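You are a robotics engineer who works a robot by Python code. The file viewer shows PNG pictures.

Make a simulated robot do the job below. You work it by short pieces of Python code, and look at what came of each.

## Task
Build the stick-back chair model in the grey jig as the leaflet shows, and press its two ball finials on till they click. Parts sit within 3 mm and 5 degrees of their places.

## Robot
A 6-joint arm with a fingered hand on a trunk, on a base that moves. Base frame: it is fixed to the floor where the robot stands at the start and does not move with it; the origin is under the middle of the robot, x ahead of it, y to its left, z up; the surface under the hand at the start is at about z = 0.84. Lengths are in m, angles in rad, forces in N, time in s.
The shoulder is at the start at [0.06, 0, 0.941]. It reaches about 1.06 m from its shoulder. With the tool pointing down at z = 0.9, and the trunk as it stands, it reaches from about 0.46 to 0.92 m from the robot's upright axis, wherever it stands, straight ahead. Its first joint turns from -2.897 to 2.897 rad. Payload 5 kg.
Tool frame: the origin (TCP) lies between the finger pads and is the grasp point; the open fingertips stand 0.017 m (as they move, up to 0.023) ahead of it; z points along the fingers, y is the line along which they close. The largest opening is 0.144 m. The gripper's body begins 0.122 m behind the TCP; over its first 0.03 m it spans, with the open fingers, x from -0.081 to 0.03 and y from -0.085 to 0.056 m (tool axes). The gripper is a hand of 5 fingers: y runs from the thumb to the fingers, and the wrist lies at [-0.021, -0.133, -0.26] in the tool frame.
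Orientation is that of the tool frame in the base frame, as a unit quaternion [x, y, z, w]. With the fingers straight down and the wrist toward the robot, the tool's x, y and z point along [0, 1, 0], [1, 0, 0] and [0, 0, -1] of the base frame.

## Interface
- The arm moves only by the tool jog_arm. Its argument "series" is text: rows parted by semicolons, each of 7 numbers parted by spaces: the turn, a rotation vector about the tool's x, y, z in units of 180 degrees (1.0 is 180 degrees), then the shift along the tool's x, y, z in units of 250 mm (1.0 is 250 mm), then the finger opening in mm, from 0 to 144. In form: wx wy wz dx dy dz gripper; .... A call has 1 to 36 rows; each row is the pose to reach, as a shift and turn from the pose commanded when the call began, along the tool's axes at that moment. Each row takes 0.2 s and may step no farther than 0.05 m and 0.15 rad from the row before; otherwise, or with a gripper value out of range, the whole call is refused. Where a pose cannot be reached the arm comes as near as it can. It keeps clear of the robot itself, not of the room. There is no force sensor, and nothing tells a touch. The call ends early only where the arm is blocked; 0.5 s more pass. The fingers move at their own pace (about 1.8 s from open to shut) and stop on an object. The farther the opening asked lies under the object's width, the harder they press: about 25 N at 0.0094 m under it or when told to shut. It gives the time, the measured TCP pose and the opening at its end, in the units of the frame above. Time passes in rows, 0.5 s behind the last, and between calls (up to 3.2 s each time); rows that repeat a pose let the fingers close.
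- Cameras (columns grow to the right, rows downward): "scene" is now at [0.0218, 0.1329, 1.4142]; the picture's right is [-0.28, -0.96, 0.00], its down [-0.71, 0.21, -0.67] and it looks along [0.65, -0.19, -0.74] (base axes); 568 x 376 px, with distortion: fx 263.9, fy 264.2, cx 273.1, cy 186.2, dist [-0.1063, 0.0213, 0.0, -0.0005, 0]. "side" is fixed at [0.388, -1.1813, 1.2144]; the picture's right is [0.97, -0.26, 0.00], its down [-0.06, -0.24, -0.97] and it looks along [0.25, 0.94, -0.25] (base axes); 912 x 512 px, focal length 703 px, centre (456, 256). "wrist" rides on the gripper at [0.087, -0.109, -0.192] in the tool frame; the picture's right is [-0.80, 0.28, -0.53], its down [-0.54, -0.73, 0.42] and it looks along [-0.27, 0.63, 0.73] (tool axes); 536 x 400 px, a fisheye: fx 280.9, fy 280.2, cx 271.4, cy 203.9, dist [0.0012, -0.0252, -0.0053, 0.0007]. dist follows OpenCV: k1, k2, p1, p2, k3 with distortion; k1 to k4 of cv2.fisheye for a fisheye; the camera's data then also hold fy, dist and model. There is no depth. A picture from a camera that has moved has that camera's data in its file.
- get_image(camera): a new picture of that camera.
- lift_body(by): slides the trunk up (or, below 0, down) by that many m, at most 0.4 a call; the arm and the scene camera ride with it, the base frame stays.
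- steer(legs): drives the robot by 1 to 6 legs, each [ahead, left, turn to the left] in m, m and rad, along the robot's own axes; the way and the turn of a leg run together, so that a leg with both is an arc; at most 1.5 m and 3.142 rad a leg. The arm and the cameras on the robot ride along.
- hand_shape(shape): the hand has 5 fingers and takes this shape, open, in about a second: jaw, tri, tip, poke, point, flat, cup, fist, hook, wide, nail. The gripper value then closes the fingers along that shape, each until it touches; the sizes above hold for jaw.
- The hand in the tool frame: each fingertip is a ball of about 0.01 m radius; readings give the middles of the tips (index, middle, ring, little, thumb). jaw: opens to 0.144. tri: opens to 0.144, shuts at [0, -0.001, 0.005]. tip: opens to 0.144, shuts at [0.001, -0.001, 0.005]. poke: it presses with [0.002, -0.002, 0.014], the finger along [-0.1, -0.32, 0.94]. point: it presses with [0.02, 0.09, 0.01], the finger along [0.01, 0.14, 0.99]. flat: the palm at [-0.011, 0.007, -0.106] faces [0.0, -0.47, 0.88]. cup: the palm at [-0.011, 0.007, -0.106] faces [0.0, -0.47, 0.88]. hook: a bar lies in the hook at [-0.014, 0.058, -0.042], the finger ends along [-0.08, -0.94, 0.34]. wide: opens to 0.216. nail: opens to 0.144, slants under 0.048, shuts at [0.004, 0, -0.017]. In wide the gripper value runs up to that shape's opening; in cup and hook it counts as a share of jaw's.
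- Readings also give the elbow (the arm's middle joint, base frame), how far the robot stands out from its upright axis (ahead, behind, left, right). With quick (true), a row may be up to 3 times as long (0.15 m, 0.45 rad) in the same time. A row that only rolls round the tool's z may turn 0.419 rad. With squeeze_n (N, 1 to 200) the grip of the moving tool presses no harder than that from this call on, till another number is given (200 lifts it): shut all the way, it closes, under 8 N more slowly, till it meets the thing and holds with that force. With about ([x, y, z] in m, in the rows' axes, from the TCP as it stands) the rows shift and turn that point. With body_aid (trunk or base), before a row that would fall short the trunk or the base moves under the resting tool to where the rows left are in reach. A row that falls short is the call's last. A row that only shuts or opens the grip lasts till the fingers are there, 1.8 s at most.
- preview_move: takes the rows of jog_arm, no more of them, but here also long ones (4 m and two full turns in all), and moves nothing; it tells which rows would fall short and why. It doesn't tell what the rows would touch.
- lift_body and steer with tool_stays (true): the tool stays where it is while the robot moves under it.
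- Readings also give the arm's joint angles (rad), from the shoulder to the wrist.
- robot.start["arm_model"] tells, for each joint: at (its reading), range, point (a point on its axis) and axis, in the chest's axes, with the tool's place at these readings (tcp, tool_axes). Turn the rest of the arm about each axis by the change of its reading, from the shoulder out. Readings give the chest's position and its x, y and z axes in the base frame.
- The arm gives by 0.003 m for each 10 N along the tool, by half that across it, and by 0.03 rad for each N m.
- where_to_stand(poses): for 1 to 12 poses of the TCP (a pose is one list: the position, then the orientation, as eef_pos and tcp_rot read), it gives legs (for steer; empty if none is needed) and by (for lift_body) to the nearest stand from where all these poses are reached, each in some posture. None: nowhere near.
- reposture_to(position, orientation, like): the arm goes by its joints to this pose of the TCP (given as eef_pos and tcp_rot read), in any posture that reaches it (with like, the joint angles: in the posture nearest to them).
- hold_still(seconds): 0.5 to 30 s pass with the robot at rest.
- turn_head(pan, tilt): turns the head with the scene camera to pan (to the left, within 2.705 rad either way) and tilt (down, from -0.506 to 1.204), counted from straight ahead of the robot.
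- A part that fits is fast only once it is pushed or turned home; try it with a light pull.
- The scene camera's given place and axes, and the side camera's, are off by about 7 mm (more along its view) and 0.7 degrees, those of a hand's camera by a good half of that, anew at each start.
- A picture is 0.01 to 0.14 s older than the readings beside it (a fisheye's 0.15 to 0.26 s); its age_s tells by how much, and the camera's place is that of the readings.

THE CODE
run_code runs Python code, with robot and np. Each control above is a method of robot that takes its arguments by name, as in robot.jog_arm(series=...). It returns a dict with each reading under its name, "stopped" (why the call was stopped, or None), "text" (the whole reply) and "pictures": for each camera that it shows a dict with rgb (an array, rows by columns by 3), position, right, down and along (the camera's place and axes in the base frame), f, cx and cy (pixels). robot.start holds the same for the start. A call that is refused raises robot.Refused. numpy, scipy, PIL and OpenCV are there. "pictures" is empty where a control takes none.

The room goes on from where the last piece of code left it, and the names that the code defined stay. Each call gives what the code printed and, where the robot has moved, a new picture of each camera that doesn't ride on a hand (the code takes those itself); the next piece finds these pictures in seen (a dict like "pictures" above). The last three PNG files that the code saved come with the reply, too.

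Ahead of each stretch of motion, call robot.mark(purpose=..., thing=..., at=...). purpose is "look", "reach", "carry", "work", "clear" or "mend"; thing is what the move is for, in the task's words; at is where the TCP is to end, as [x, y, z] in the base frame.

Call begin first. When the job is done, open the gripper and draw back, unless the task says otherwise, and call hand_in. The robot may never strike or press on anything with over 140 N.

Request:
begin()

```text
The code runs in /workdir/runs/start0.
time: 0.0
eef_pos: [0.5532, -0.0025, 1.1318]
tcp_rot: [0.707, 0.707, 0.0, 0.0]
grip_width: 0.1439
shape: jaw
fingertips: [[0.0093, 0.0806, 0.0052], [-0.0153, 0.0817, 0.0059], [-0.0389, 0.0834, 0.0002], [-0.0608, 0.08, -0.0255], [0.0003, -0.0834, 0.0028]]
joint angles: [0.065, -0.227, 0.0, 1.653, -0.305, 1.26, -0.422]
elbow: [0.0201, 0.0017, 1.2946]
trunk travel left (down, up): [-0.35, 0.24]
robot x, y, heading: [0.0024, 0.0014, 0.001]
stands out: [0.66, 0.319, 0.319, 0.319]
chest position: [0.0002, -0.0006, 0.9408]
chest axes: [[1.0, 0.0, -0.0005], [0.0, 1.0, -0.0004], [0.0005, 0.0004, 1.0]]
head pan, tilt: [-0.281, 0.834]
at 0 s; pictures: scene, side
```

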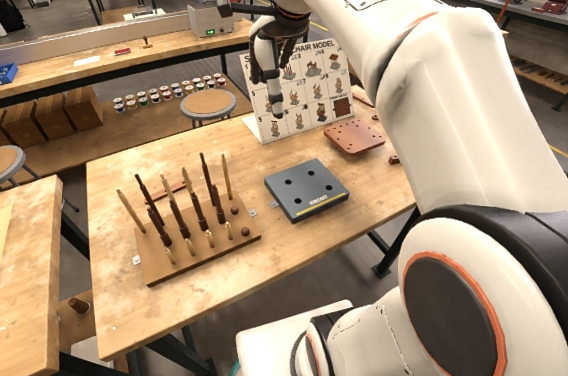

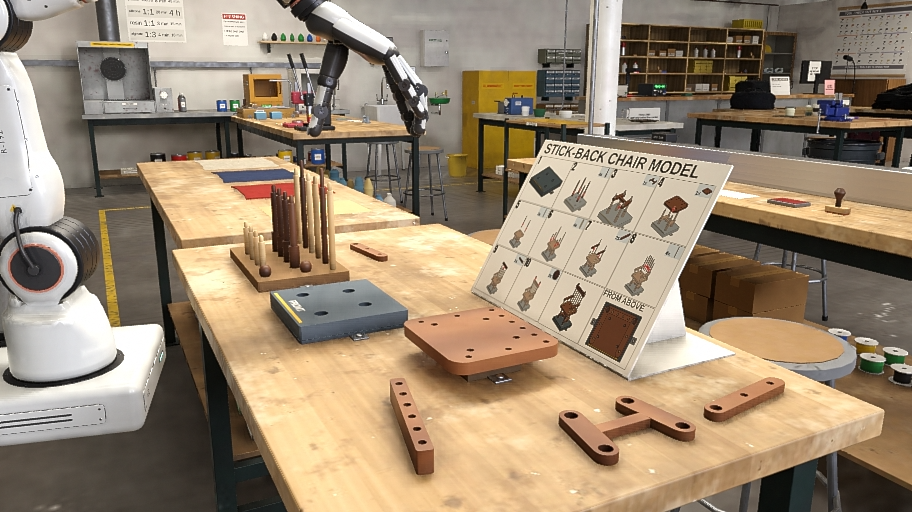

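```python
import numpy as np, cv2, json
from PIL import Image
print(robot.start.keys())
for k,v in robot.start.items():
    if k not in('pictures','text'): print(k,v)
def save(img,name,s=1,box=None):
    im=Image.fromarray(np.asarray(img).astype(np.uint8))
    if box: im=im.crop(box)
    if s!=1: im=im.resize((int(im.width*s),int(im.height*s)),Image.LANCZOS)
    im.save(name)
P={}
for c in ['scene','side','wrist']:
    r=robot.get_image(camera=c)
    P[c]=r['pictures'][c]
    print(c,{k:v for k,v in P[c].items() if k!='rgb'})
save(P['side']['rgb'],'a.png',4,(460,125,750,390))
save(P['wrist']['rgb'],'b.png',2)
save(P['scene']['rgb'],'c.png',3,(80,20,440,320))
```

```text
dict_keys(['stopped', 'text', 'time', 'eef_pos', 'tcp_rot', 'grip_width', 'shape', 'fingertips', 'joint angles', 'elbow', 'trunk travel left (down, up)', 'robot x, y, heading', 'stands out', 'chest position', 'chest axes', 'head pan, tilt', 'pictures', 'arm_model'])
stopped None
time 0.0
eef_pos [0.5532, -0.0025, 1.1318]
tcp_rot [0.707, 0.707, 0.0, 0.0]
grip_width 0.1439
shape jaw
fingertips [[0.0093, 0.0806, 0.0052], [-0.0153, 0.0817, 0.0059], [-0.0389, 0.0834, 0.0002], [-0.0608, 0.08, -0.0255], [0.0003, -0.0834, 0.0028]]
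joint angles [0.065, -0.227, 0.0, 1.653, -0.305, 1.26, -0.422]
elbow [0.0201, 0.0017, 1.2946]
trunk travel left (down, up) [-0.35, 0.24]
robot x, y, heading [0.0024, 0.0014, 0.001]
stands out [0.66, 0.319, 0.319, 0.319]
chest position [0.0002, -0.0006, 0.9408]
chest axes [[1.0, 0.0, -0.0005], [0.0, 1.0, -0.0004], [0.0005, 0.0004, 1.0]]
head pan, tilt [-0.281, 0.834]
arm_model {'at': [0.06475, -0.22602, 0.0, 1.65195, -0.30543, 1.26083, -0.42307], 'range': [[-2.86234, 2.86234], [-1.46608, 2.05949], [0.0, 0.0], [0.03491, 2.56563], [-2.86234, 2.86234], [-2.86234, 2.86234], [-3.00197, 3.00197]], 'point': [[0.0596, -0.0003, -0.1714], [0.0596, -0.0003, 0.0003], [0.0358, 0.0012, 0.1037], [0.0183, 0.0022, 0.3538], [0.1423, -0.0059, 0.4115], [0.4178, -0.0238, 0.4519], [0.4599, -0.0238, 0.396]], 'axis': [[0.0005, 0.0004, -1.0], [0.0648, 0.9979, 0.0004], [0.0, 0.0, 0.0], [0.0648, 0.9979, 0.0004], [0.9874, -0.0641, 0.1448], [0.585, 0.7897, -0.1849], [0.6022, 0.0003, -0.7984]], 'slides': [False, False, False, False, False, False, False], 'tcp': [0.5512, -0.0024, 0.1918], 'tool_axes': [[0.0, 1.0, 0.0004], [1.0, 0.0, 0.0005], [0.0005, 0.0004, -1.0]]}
scene {'position': array([0.0218, 0.1329, 1.4142]), 'right': array([-2.778e-01, -9.606e-01,  5.000e-04]), 'down': array([-0.7119,  0.2055, -0.6716]), 'along': array([ 0.645 , -0.1869, -0.7409]), 'f': 263.9, 'cx': 273.1, 'cy': 186.2, 'fy': 264.2, 'dist': array([-0.1063,  0.0213,  0.    , -0.0005,  0.    ]), 'model': 'radial', 'age_s': 0.12}
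side {'position': array([ 0.388 , -1.1813,  1.2144]), 'right': array([ 0.966 , -0.2585,  0.    ]), 'down': array([-0.0641, -0.2396, -0.9688]), 'along': array([ 0.2504,  0.9358, -0.248 ]), 'f': 703.4, 'cx': 456.0, 'cy': 256.0, 'age_s': 0.1}
wrist {'position': array([0.4427, 0.0861, 1.3224]), 'right': array([ 0.2847, -0.7956,  0.5346]), 'down': array([-0.7259, -0.5432, -0.4219]), 'along': array([ 0.6262, -0.2679, -0.7322]), 'f': 280.9, 'cx': 271.4, 'cy': 203.9, 'fy': 280.2, 'dist': array([ 0.0012, -0.0252, -0.0053,  0.0007]), 'model': 'fisheye', 'age_s': 0.181}
at 0 s; pictures: a.png, b.png, c.png
```

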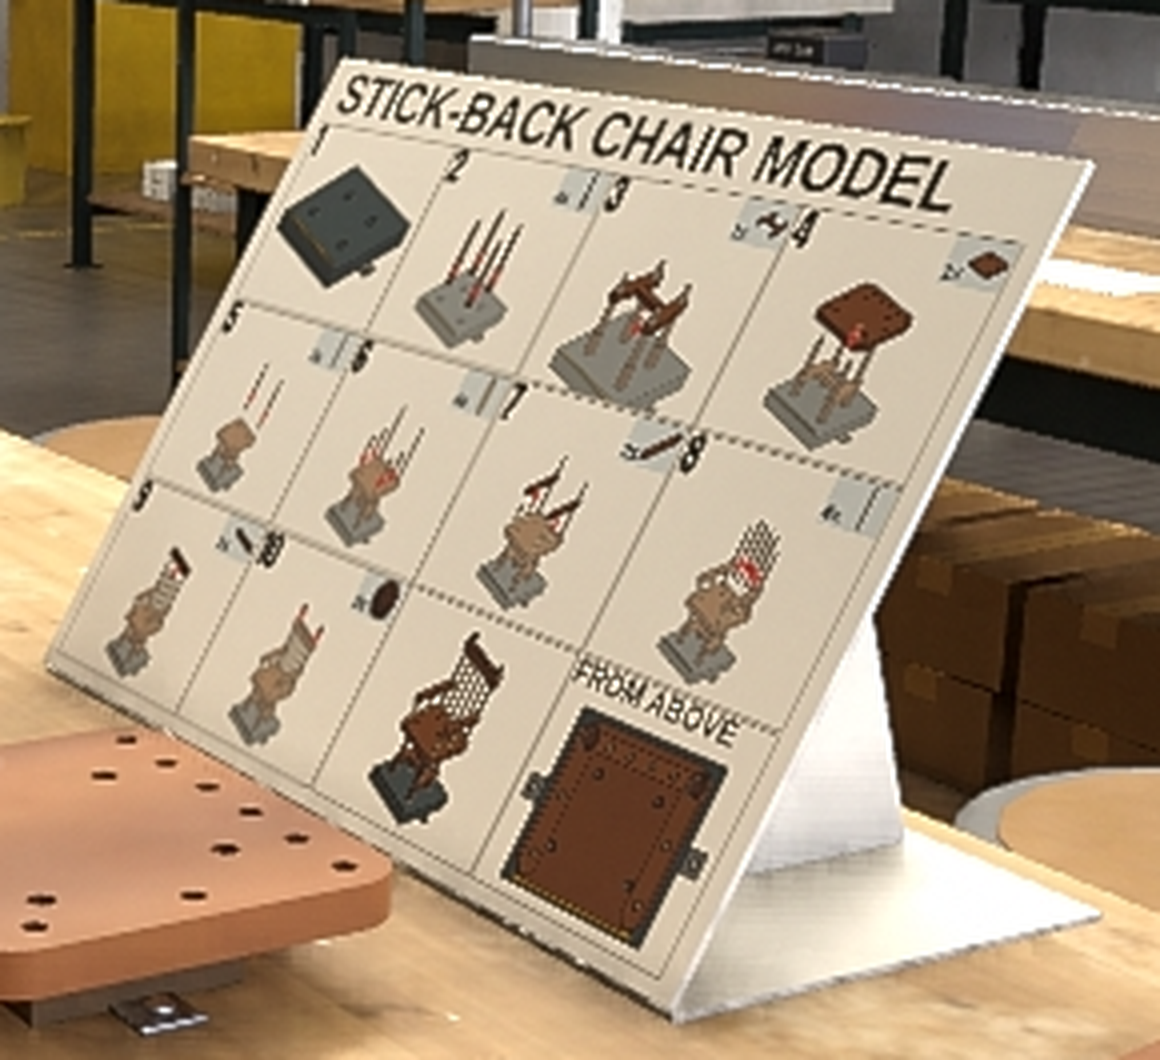

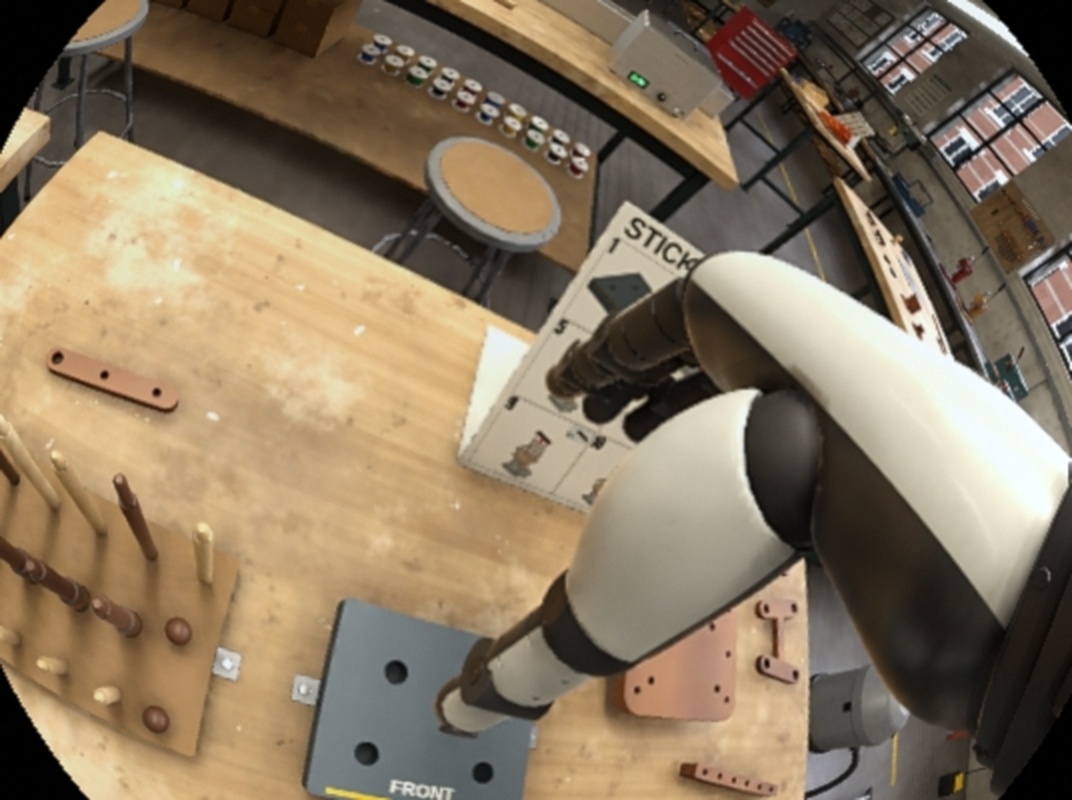

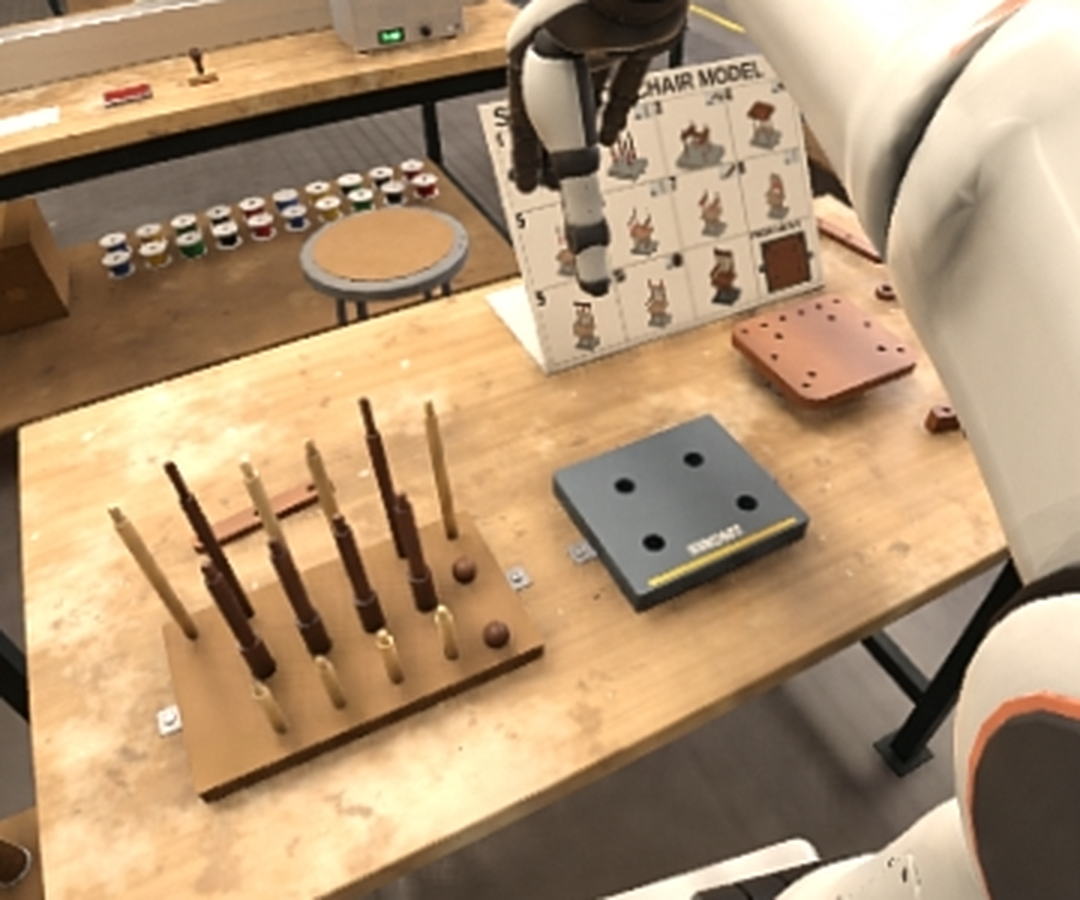

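```python
imgs=[robot.get_image(camera='side')['pictures']['side']['rgb'].astype(float) for i in range(6)]
print([np.abs(imgs[0]-i).mean() for i in imgs])
S=np.mean(imgs,0)
src=np.float32([[460+343/4,125+60/4],[460+1092/4,125+162/4],[460+675/4,125+1020/4],[460+45/4,125+668/4]])-0.5
W,H=1600,1250
M=cv2.getPerspectiveTransform(src,np.float32([[0,0],[W,0],[W,H],[0,H]]))
save(cv2.warpPerspective(S.astype(np.float32),M,(W,H),flags=cv2.INTER_LANCZOS4).clip(0,255),'a.png')
save(S,'b.png',6,(220,150,420,350))
save(S,'c.png',3.2,(370,290,800,490))
```

```text
[np.float64(0.0), np.float64(0.8244136341831141), np.float64(0.8248490896838451), np.float64(0.8240559895833334), np.float64(0.8232942993877924), np.float64(0.8236526578490497)]
at 0 s; pictures: a.png, b.png, c.png
```

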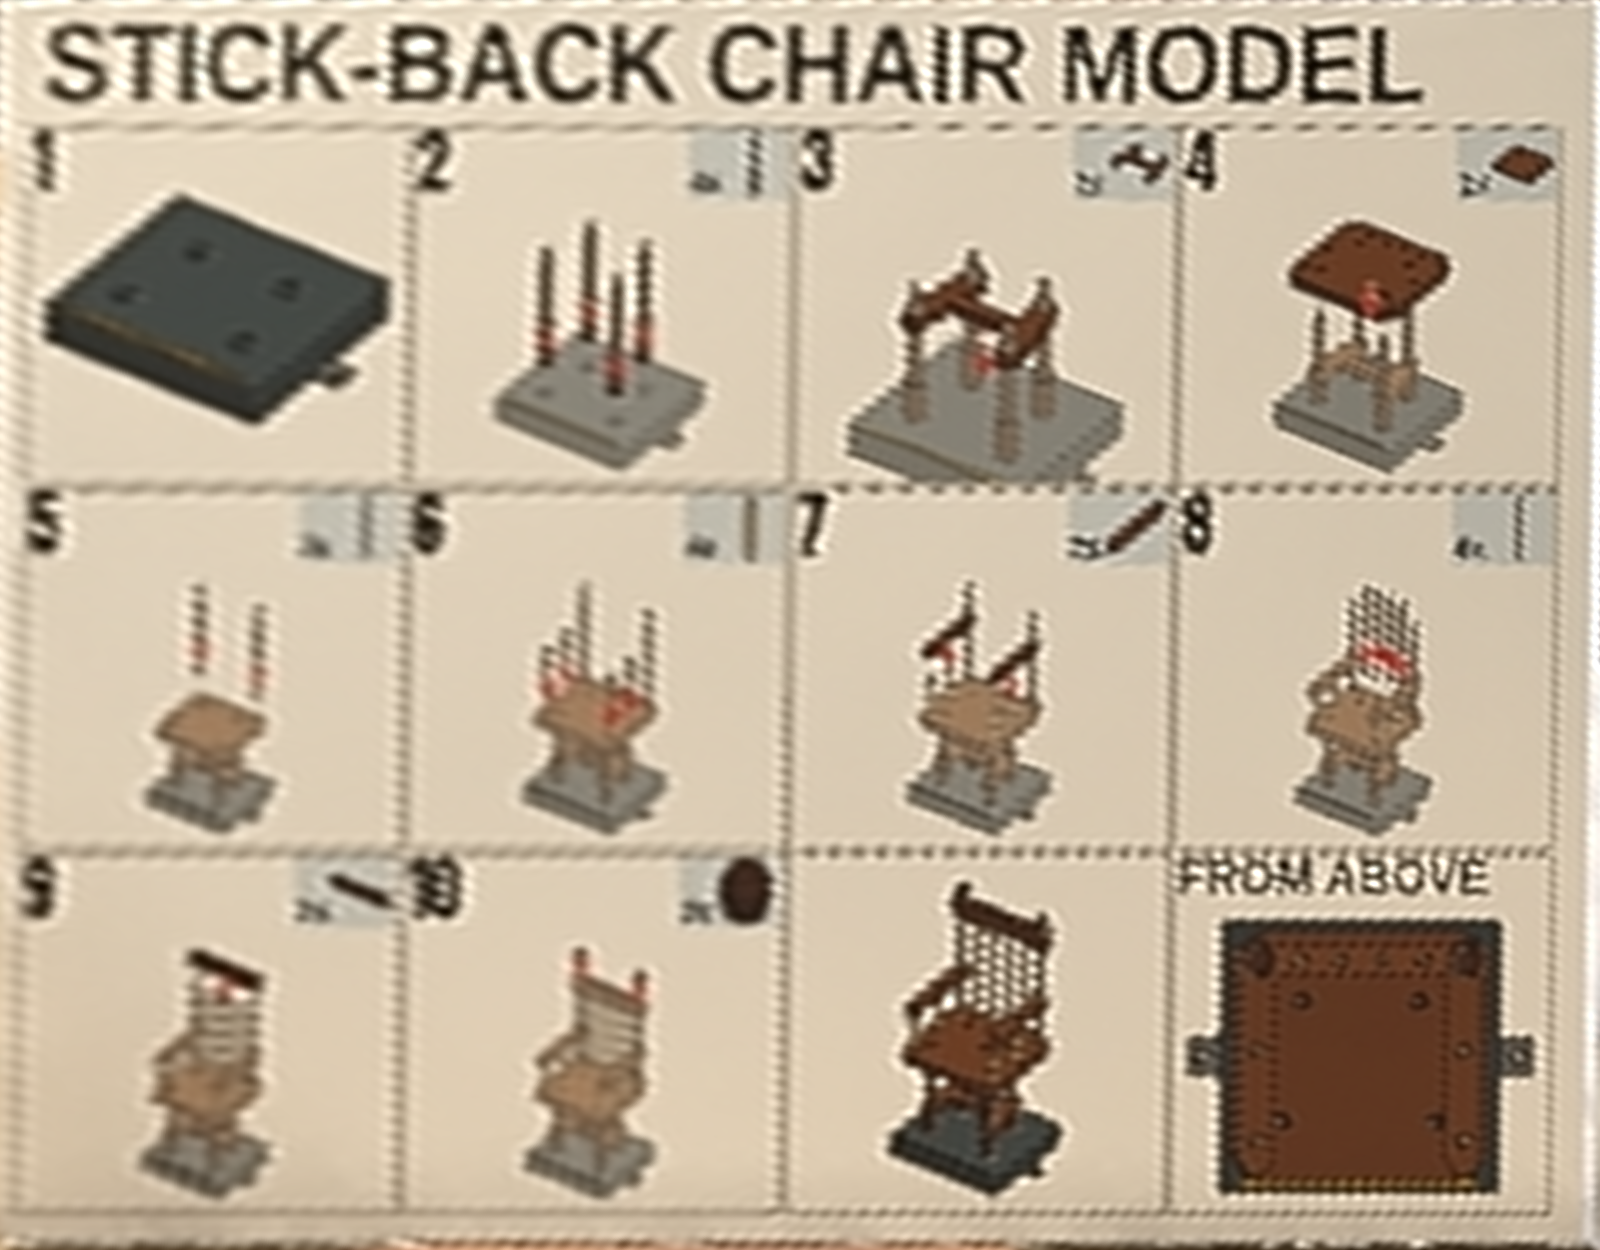

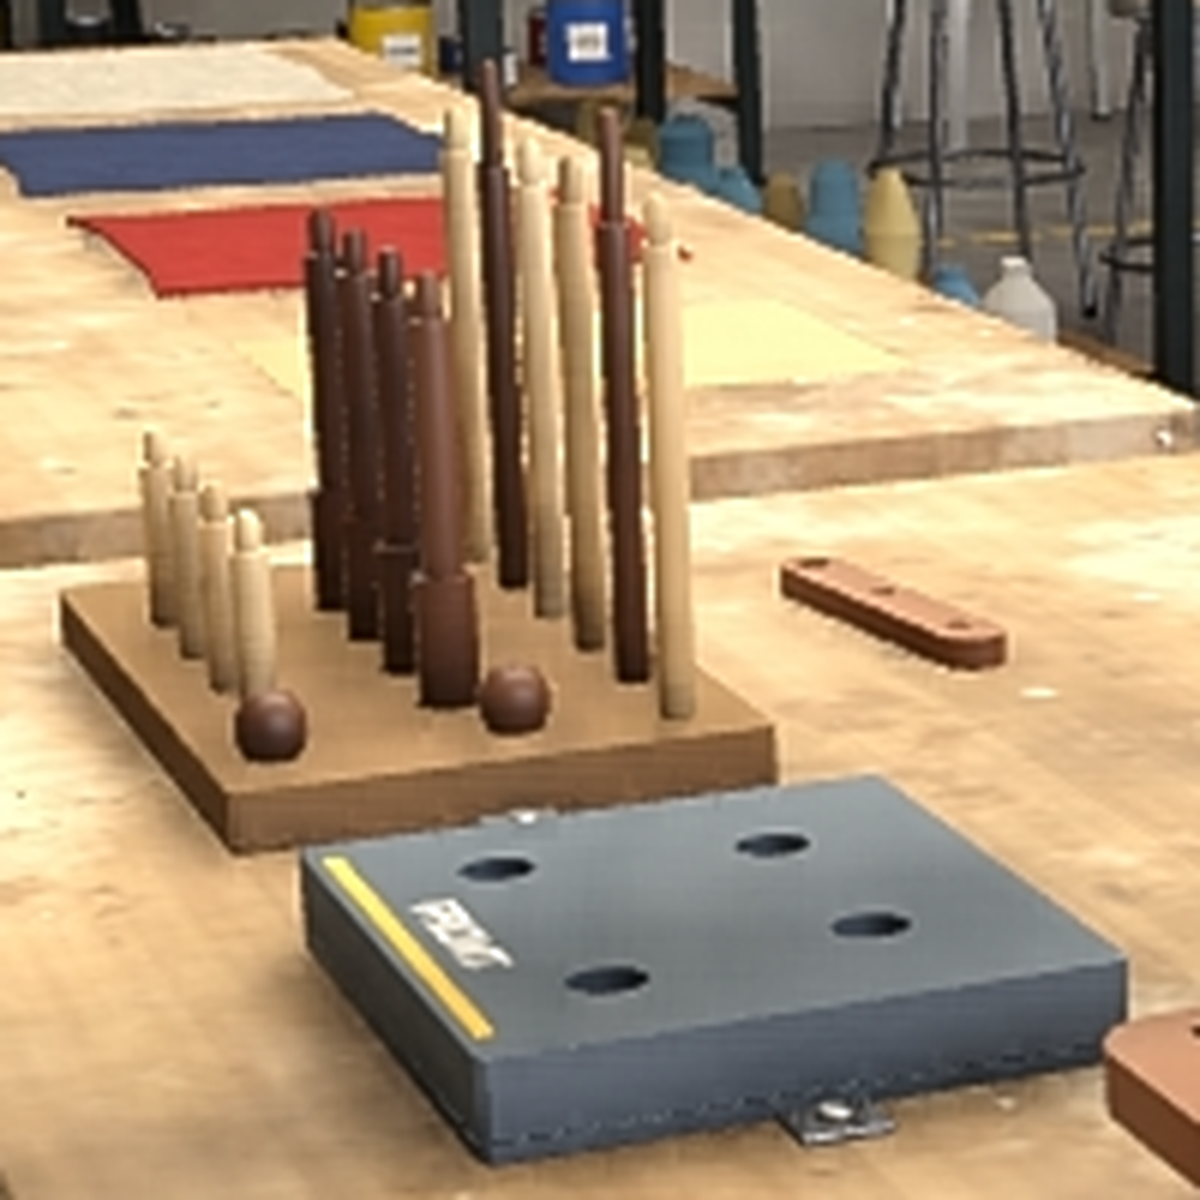

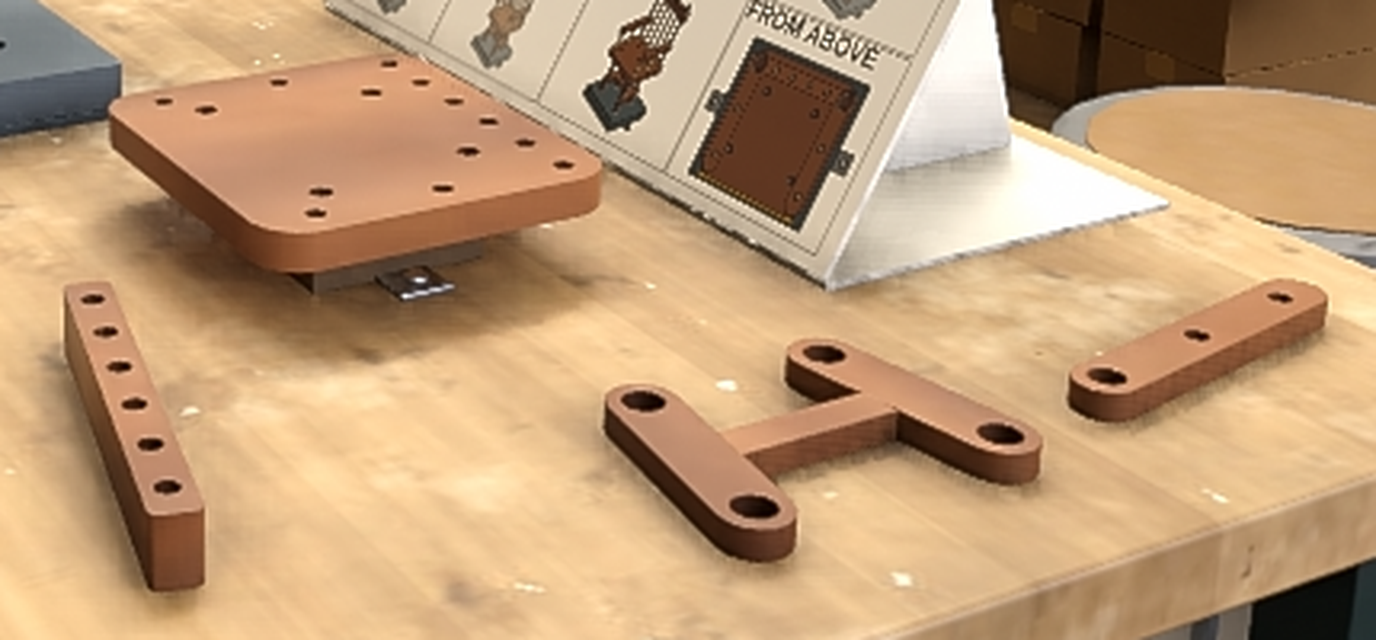

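```python
lib = r'''
import numpy as np, cv2, pickle
from PIL import Image, ImageDraw
from scipy.spatial.transform import Rotation as Rot
from scipy.optimize import least_squares
def camR(c):
    R=np.array([c['right'],c['down'],c['along']],float).T
    U,_,Vt=np.linalg.svd(R); return U@Vt
def proj(c,X):
    X=np.asarray(X,float); sh=X.shape[:-1]; X=X.reshape(-1,3)
    p=(X-np.asarray(c['position']))@camR(c)
    m=c.get('model'); f=c['f']; fy=c.get('fy',f)
    if m=='fisheye':
        r=np.hypot(p[:,0],p[:,1]); th=np.arctan2(r,p[:,2]); k=c['dist']
        td=th*(1+k[0]*th**2+k[1]*th**4+k[2]*th**6+k[3]*th**8)
        s=td/np.maximum(r,1e-12); x=p[:,0]*s; y=p[:,1]*s
    else:
        x=p[:,0]/p[:,2]; y=p[:,1]/p[:,2]
        if m=='radial':
            k1,k2,p1,p2,k3=c['dist']; r2=x*x+y*y; g=1+k1*r2+k2*r2**2+k3*r2**3
            x,y=x*g+2*p1*x*y+p2*(r2+2*x*x), y*g+p1*(r2+2*y*y)+2*p2*x*y
    return np.stack([f*x+c['cx'],fy*y+c['cy']],-1).reshape(sh+(2,))
def ray(c,uv):
    uv=np.asarray(uv,float); sh=uv.shape[:-1]; uv=uv.reshape(-1,2)
    m=c.get('model'); f=c['f']; fy=c.get('fy',f)
    x=(uv[:,0]-c['cx'])/f; y=(uv[:,1]-c['cy'])/fy
    if m=='fisheye':
        td=np.hypot(x,y); th=td.copy(); k=c['dist']
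        for i in range(12):
            th-= (th*(1+k[0]*th**2+k[1]*th**4+k[2]*th**6+k[3]*th**8)-td)/(1+3*k[0]*th**2+5*k[1]*th**4+7*k[2]*th**6+9*k[3]*th**8)
        s=np.sin(th)/np.maximum(td,1e-12); d=np.stack([x*s,y*s,np.cos(th)],-1)
    else:
        if m=='radial':
            k1,k2,p1,p2,k3=c['dist']; x0,y0=x.copy(),y.copy()
            for i in range(30):
                r2=x*x+y*y; g=1+k1*r2+k2*r2**2+k3*r2**3
                x,y=(x0-2*p1*x*y-p2*(r2+2*x*x))/g,(y0-p1*(r2+2*y*y)-2*p2*x*y)/g
        d=np.stack([x,y,np.ones_like(x)],-1); d/=np.linalg.norm(d,axis=1)[:,None]
    return (d@camR(c).T).reshape(sh+(3,))
def onz(c,uv,z):
    d=ray(c,uv); o=np.asarray(c['position']); t=(z-o[2])/d[...,2]; return o+d*t[...,None]
def tri(obs):
    A=np.zeros((3,3)); b=np.zeros(3)
    for c,uv in obs:
        d=ray(c,uv); M=np.eye(3)-np.outer(d,d); A+=M; b+=M@np.asarray(c['position'])
    X=np.linalg.solve(A,b); return X,[np.round(proj(c,X)-uv,2) for c,uv in obs]
def zoom(img,box,s,name=None,pts=None,lines=None,tick=10,gamma=1.0):
    a=np.asarray(img,float)
    if gamma!=1: a=255*(a.clip(0,255)/255)**gamma
    im=Image.fromarray(a.clip(0,255).astype(np.uint8)).crop(box); im=im.resize((im.width*s,im.height*s),Image.BICUBIC)
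    d=ImageDraw.Draw(im)
    T=lambda p:((p[0]-box[0]+0.5)*s-0.5,(p[1]-box[1]+0.5)*s-0.5)
    if tick:
        for u in range(-(-box[0]//tick)*tick,box[2],tick):
            x=T((u,0))[0]; d.line([(x,0),(x,7)],fill=(0,255,255)); d.text((x+2,7),str(u),fill=(0,255,255))
        for v in range(-(-box[1]//tick)*tick,box[3],tick):
            y=T((0,v))[1]; d.line([(0,y),(7,y)],fill=(0,255,255)); d.text((9,y-5),str(v),fill=(0,255,255))
    if lines is not None:
        for l in lines: d.line([T(p) for p in l],fill=(0,255,0))
    if pts is not None:
        for p in np.asarray(pts).reshape(-1,2):
            x,y=T(p); d.line([(x-4,y),(x+4,y)],fill=(255,0,255)); d.line([(x,y-4),(x,y+4)],fill=(255,0,255))
    if name: im.save(name)
    return im
def unz(box,s,*pts):
    p=np.array(pts,float); return (p+0.5)/s-0.5+np.array(box[:2])
def shot(robot,cam,n=3):
    rs=[robot.get_image(camera=cam) for i in range(n)]
    c=dict(rs[-1]['pictures'][cam]); c['rgb']=np.mean([r['pictures'][cam]['rgb'].astype(np.float32) for r in rs],0)
    c['rd']={k:v for k,v in rs[-1].items() if k not in('pictures',)}; c['cam']=cam
    return c
'''
open('lib.py','w').write(lib); exec(lib)
np.set_printoptions(precision=4,suppress=True,linewidth=160)
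sd0=shot(robot,'side',6); sc0=shot(robot,'scene',6); w0=shot(robot,'wrist',6)
print(w0['rd'])
zoom(sc0['rgb'],(105,140,275,295),7,'a.png')
zoom(sc0['rgb'],(255,105,415,235),8,'b.png')
zoom(w0['rgb'],(0,160,280,400),5,'c.png',tick=20)
```

```text
{'stopped': None, 'text': 'taken', 'taken': ''}
at 0 s; pictures: a.png, b.png, c.png
```

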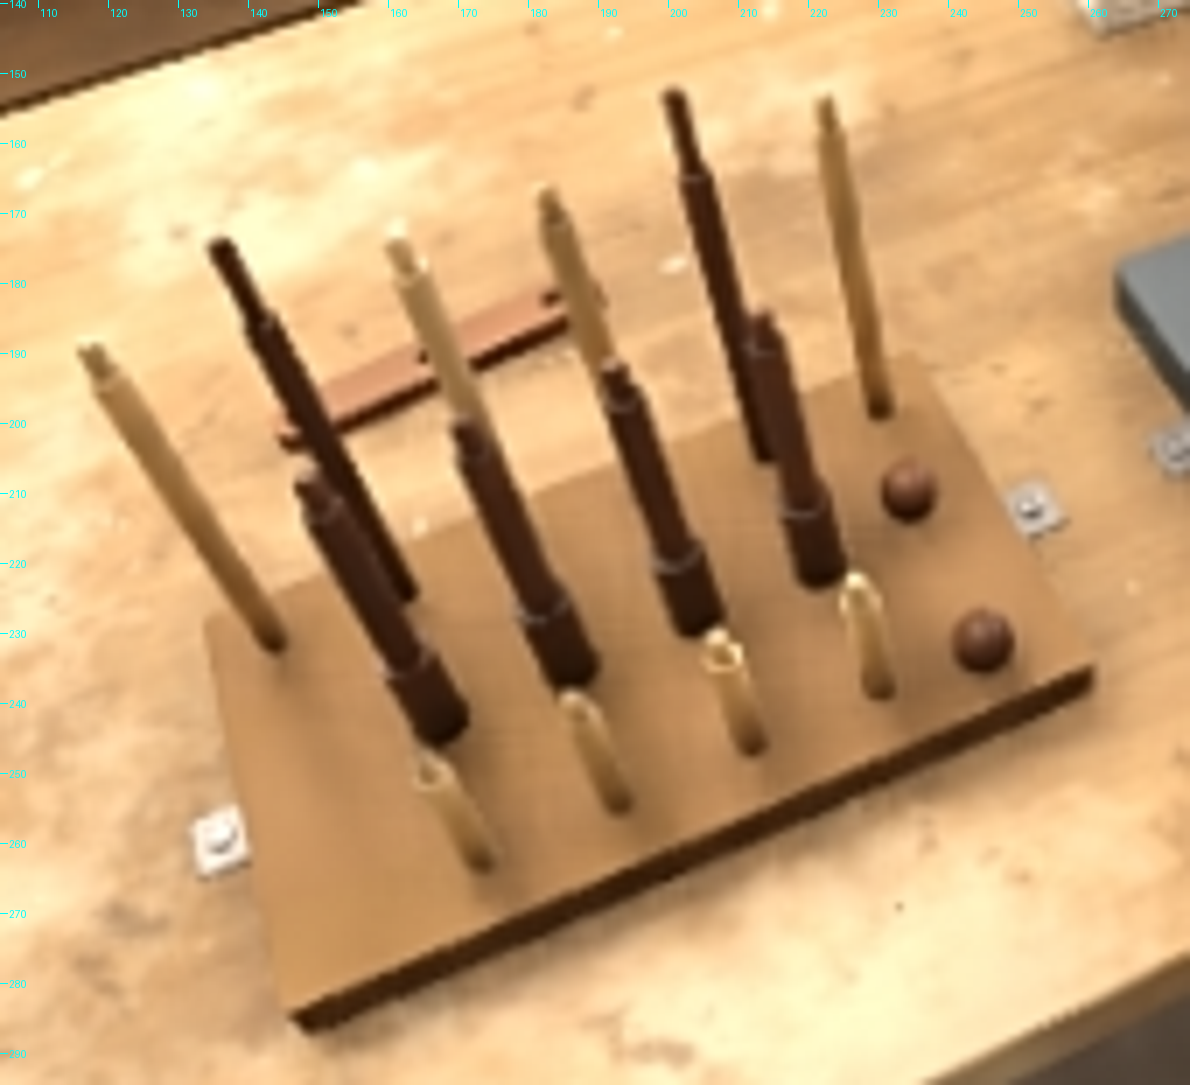

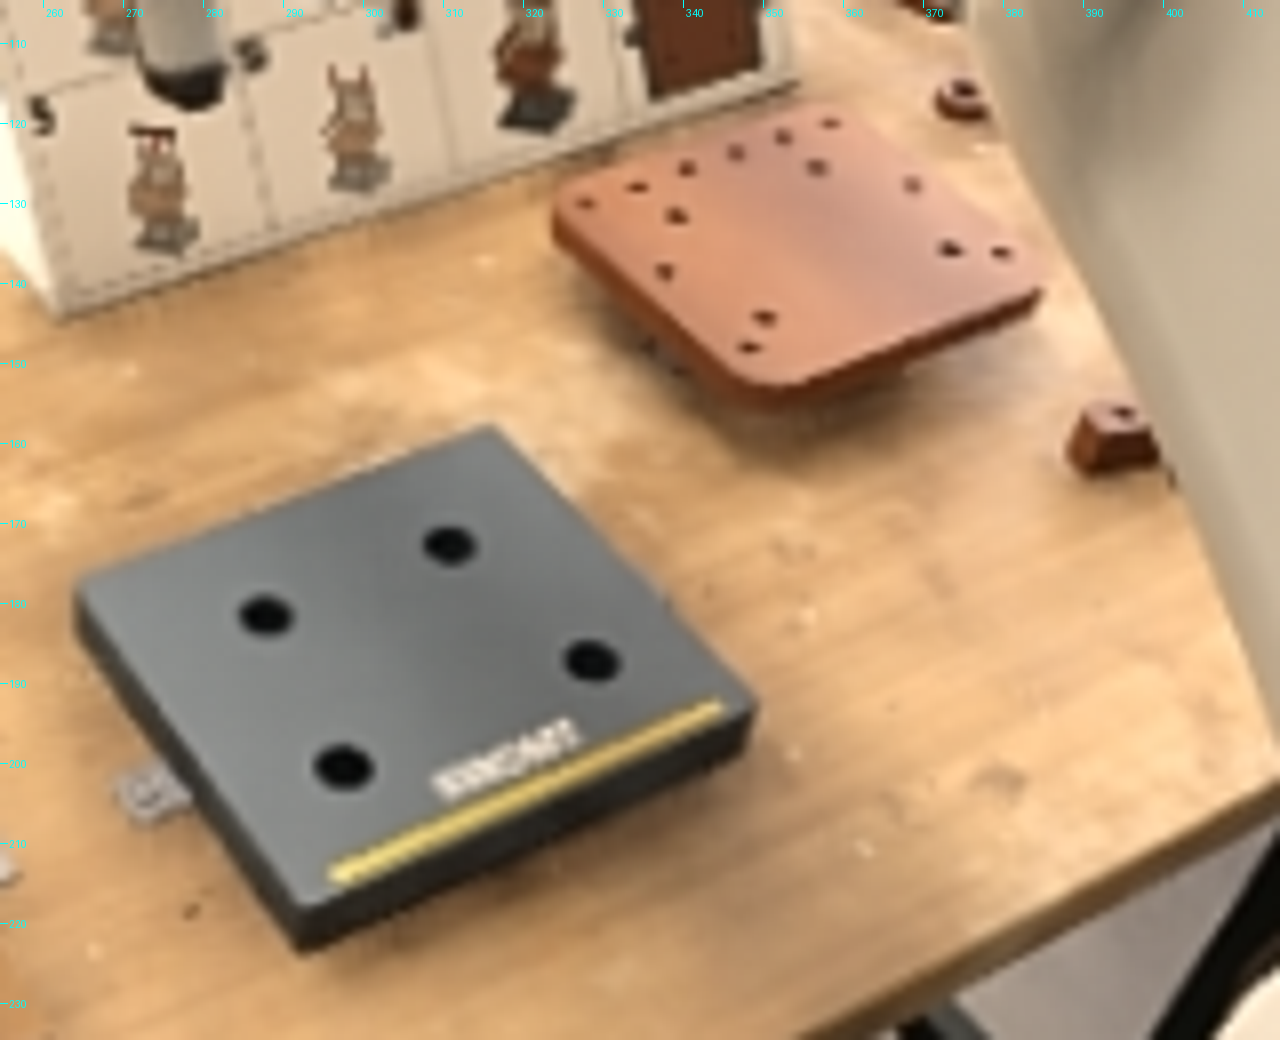

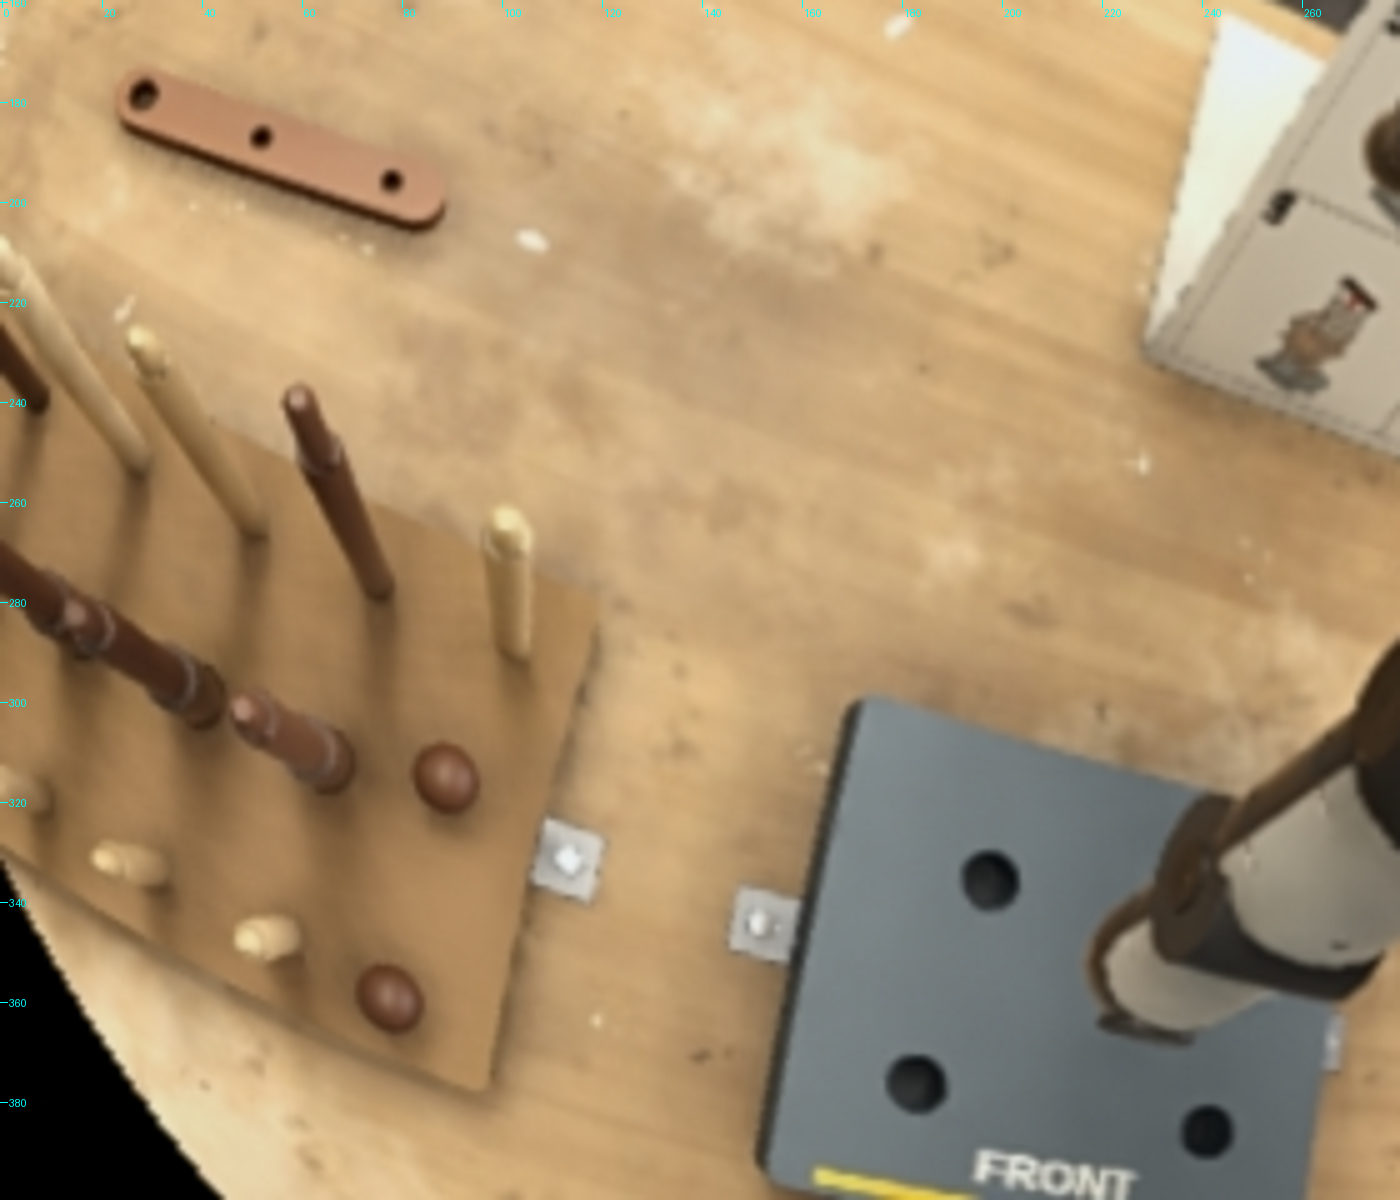

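```python
lib2=r'''
def corr(c,e):
    c2=dict(c); R=camR(c); c2['position']=np.asarray(c['position'])+R@e[:3]
    R2=R@Rot.from_rotvec(e[3:]).as_matrix(); c2['right'],c2['down'],c2['along']=R2.T; return c2
def blob(img,uv,r,dark=True,it=3,ax=None):
    g=np.asarray(img,float).mean(2); uv=np.array(uv,float)
    for k in range(it):
        R=int(np.ceil(r*1.5))+2; u0,v0=np.round(uv).astype(int)
        U,V=np.meshgrid(np.arange(max(u0-R,0),min(u0+R+1,g.shape[1])),np.arange(max(v0-R,0),min(v0+R+1,g.shape[0])))
        p=g[V,U]; ry=r if ax is None else ax
        d=np.hypot((U-uv[0])/r,(V-uv[1])/ry)
        bg=np.median(p[(d>0.95)&(d<1.4)]); w=(bg-p) if dark else (p-bg)
        top=np.percentile(w[d<1],97)
        w=np.clip((w/top-0.15)/0.5,0,1)*(d<1.05)
        uv=np.array([(w*U).sum(),(w*V).sum()])/w.sum()
    return uv
'''
open('lib2.py','w').write(lib2); exec(lib2)
V={'sd0':sd0,'sc0':sc0,'w0':w0}
OBS={}
def add(view,box,s,d,r=None,ax=None):
    for k,p in d.items():
        uv=unz(box,s,p)[0]
        if r: 
            uv2=blob(V[view]['rgb'],uv,r,ax=ax); 
            if np.linalg.norm(uv2-uv)>0.6: print('shift',view,k,uv2-uv)
            uv=uv2
        OBS[(view,k)]=(uv,0.2 if r else 0.6)
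b=(220,150,420,350)
add('sd0',b,6,dict(jFL=(497,868),jFR=(607,979),jBL=(772,845),jBR=(870,924)))
add('sd0',b,6,dict(rFR=(230,793),rBR=(777,727),rFL=(61,592),ballF=(271,724),ballB=(516,698),st1=(248,512),st2=(212,484),st3=(184,457),st4=(153,432),lg1=(427,275),lg2=(388,251),lg3=(354,232),lg4=(321,211),sp1=(657,199),po1=(611,111),sp2=(571,158),sp3=(529,136),po2=(490,62),sp4=(455,111),a1B=(815,564),a1M=(883,591),a1F=(958,625),jcFR=(483,1062),jcFL=(302,852),jcBL=(878,775),jcBR=(1127,957)))
b=(105,140,275,295)
add('sc0',b,7,dict(ballB=(909,493),ballF=(984,642),rFR=(1093,665),rBR=(912,350),rFL=(292,1016),rBL=(204,622),st1=(856,580),st2=(718,636),st3=(572,697),st4=(428,758),lg1=(763,318),lg2=(614,368),lg3=(465,426),lg4=(308,481),sp1=(825,101),po1=(673,95),sp2=(546,192),sp3=(397,228),po2=(220,245),sp4=(91,351)))
b=(255,105,415,235)
add('sc0',b,8,dict(jBL=(266,616),jBR=(450,545),jFL=(344,768),jFR=(592,661)),r=5,ax=4)
add('sc0',b,8,dict(jcFR=(760,702),jcFL=(300,908),jcBL=(72,582),jcBR=(490,423)))
add('sc0',b,8,dict(sP_L=(586,204),sS1=(637,187),sS2=(687,169),sS3=(736,153),sS4=(784,137),sP_R=(830,123),sBL=(677,216),sBR=(818,168),sFL=(765,318),sFR=(951,249),sML=(665,272),sAL=(750,348),sMR=(913,185),sAR=(1001,253)),r=2.5,ax=2)
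b=(370,290,800,490)
add('sd0',b,3.2,dict(sP_L=(389,64),sS1=(421,82),sS2=(454,101),sS3=(489,121),sS4=(526,143),sP_R=(564,165),sBL=(371,93),sBR=(468,151),sFL=(206,110),sFR=(321,191),sML=(279,82),sAL=(164,102),sMR=(443,188),sAR=(316,213)),r=5,ax=2.4)
add('sd0',b,3.2,dict(c1=(92,299),c2=(106,331),c3=(120,367),c4=(134,404),c5=(151,444),c6=(168,487)),r=5,ax=3)
add('sd0',b,3.2,dict(h1=(643,401),h2=(755,507),h3=(825,353),h4=(1001,434),a2B=(1106,376),a2M=(1197,335),a2F=(1280,298)))
b=(0,160,280,400)
add('w0',b,5,dict(jBL=(990,880),jFL=(916,1084),jFR=(1207,1131)),r=8)
add('w0',b,5,dict(a1B=(143,95),a1M=(262,137),a1F=(392,180)),r=3.8)
add('w0',b,5,dict(ballB=(447,778),ballF=(390,998),sp1=(506,519),po1=(298,399),sp2=(140,338),lg1=(244,709),lg2=(74,614),st1=(248,940),st2=(104,859),rFR=(487,1090),rBR=(600,597),jcBL=(866,695)))
zoom(w0['rgb'],(295,280,425,400),9,'a.png')
zoom(sd0['rgb'],(370,295,570,480),6,'b.png',pts=[v[0] for k,v in OBS.items() if k[0]=='sd0'])
zoom(sd0['rgb'],(545,365,800,480),5,'c.png',pts=[v[0] for k,v in OBS.items() if k[0]=='sd0'])
```

```text
at 0 s; pictures: a.png, b.png, c.png
```

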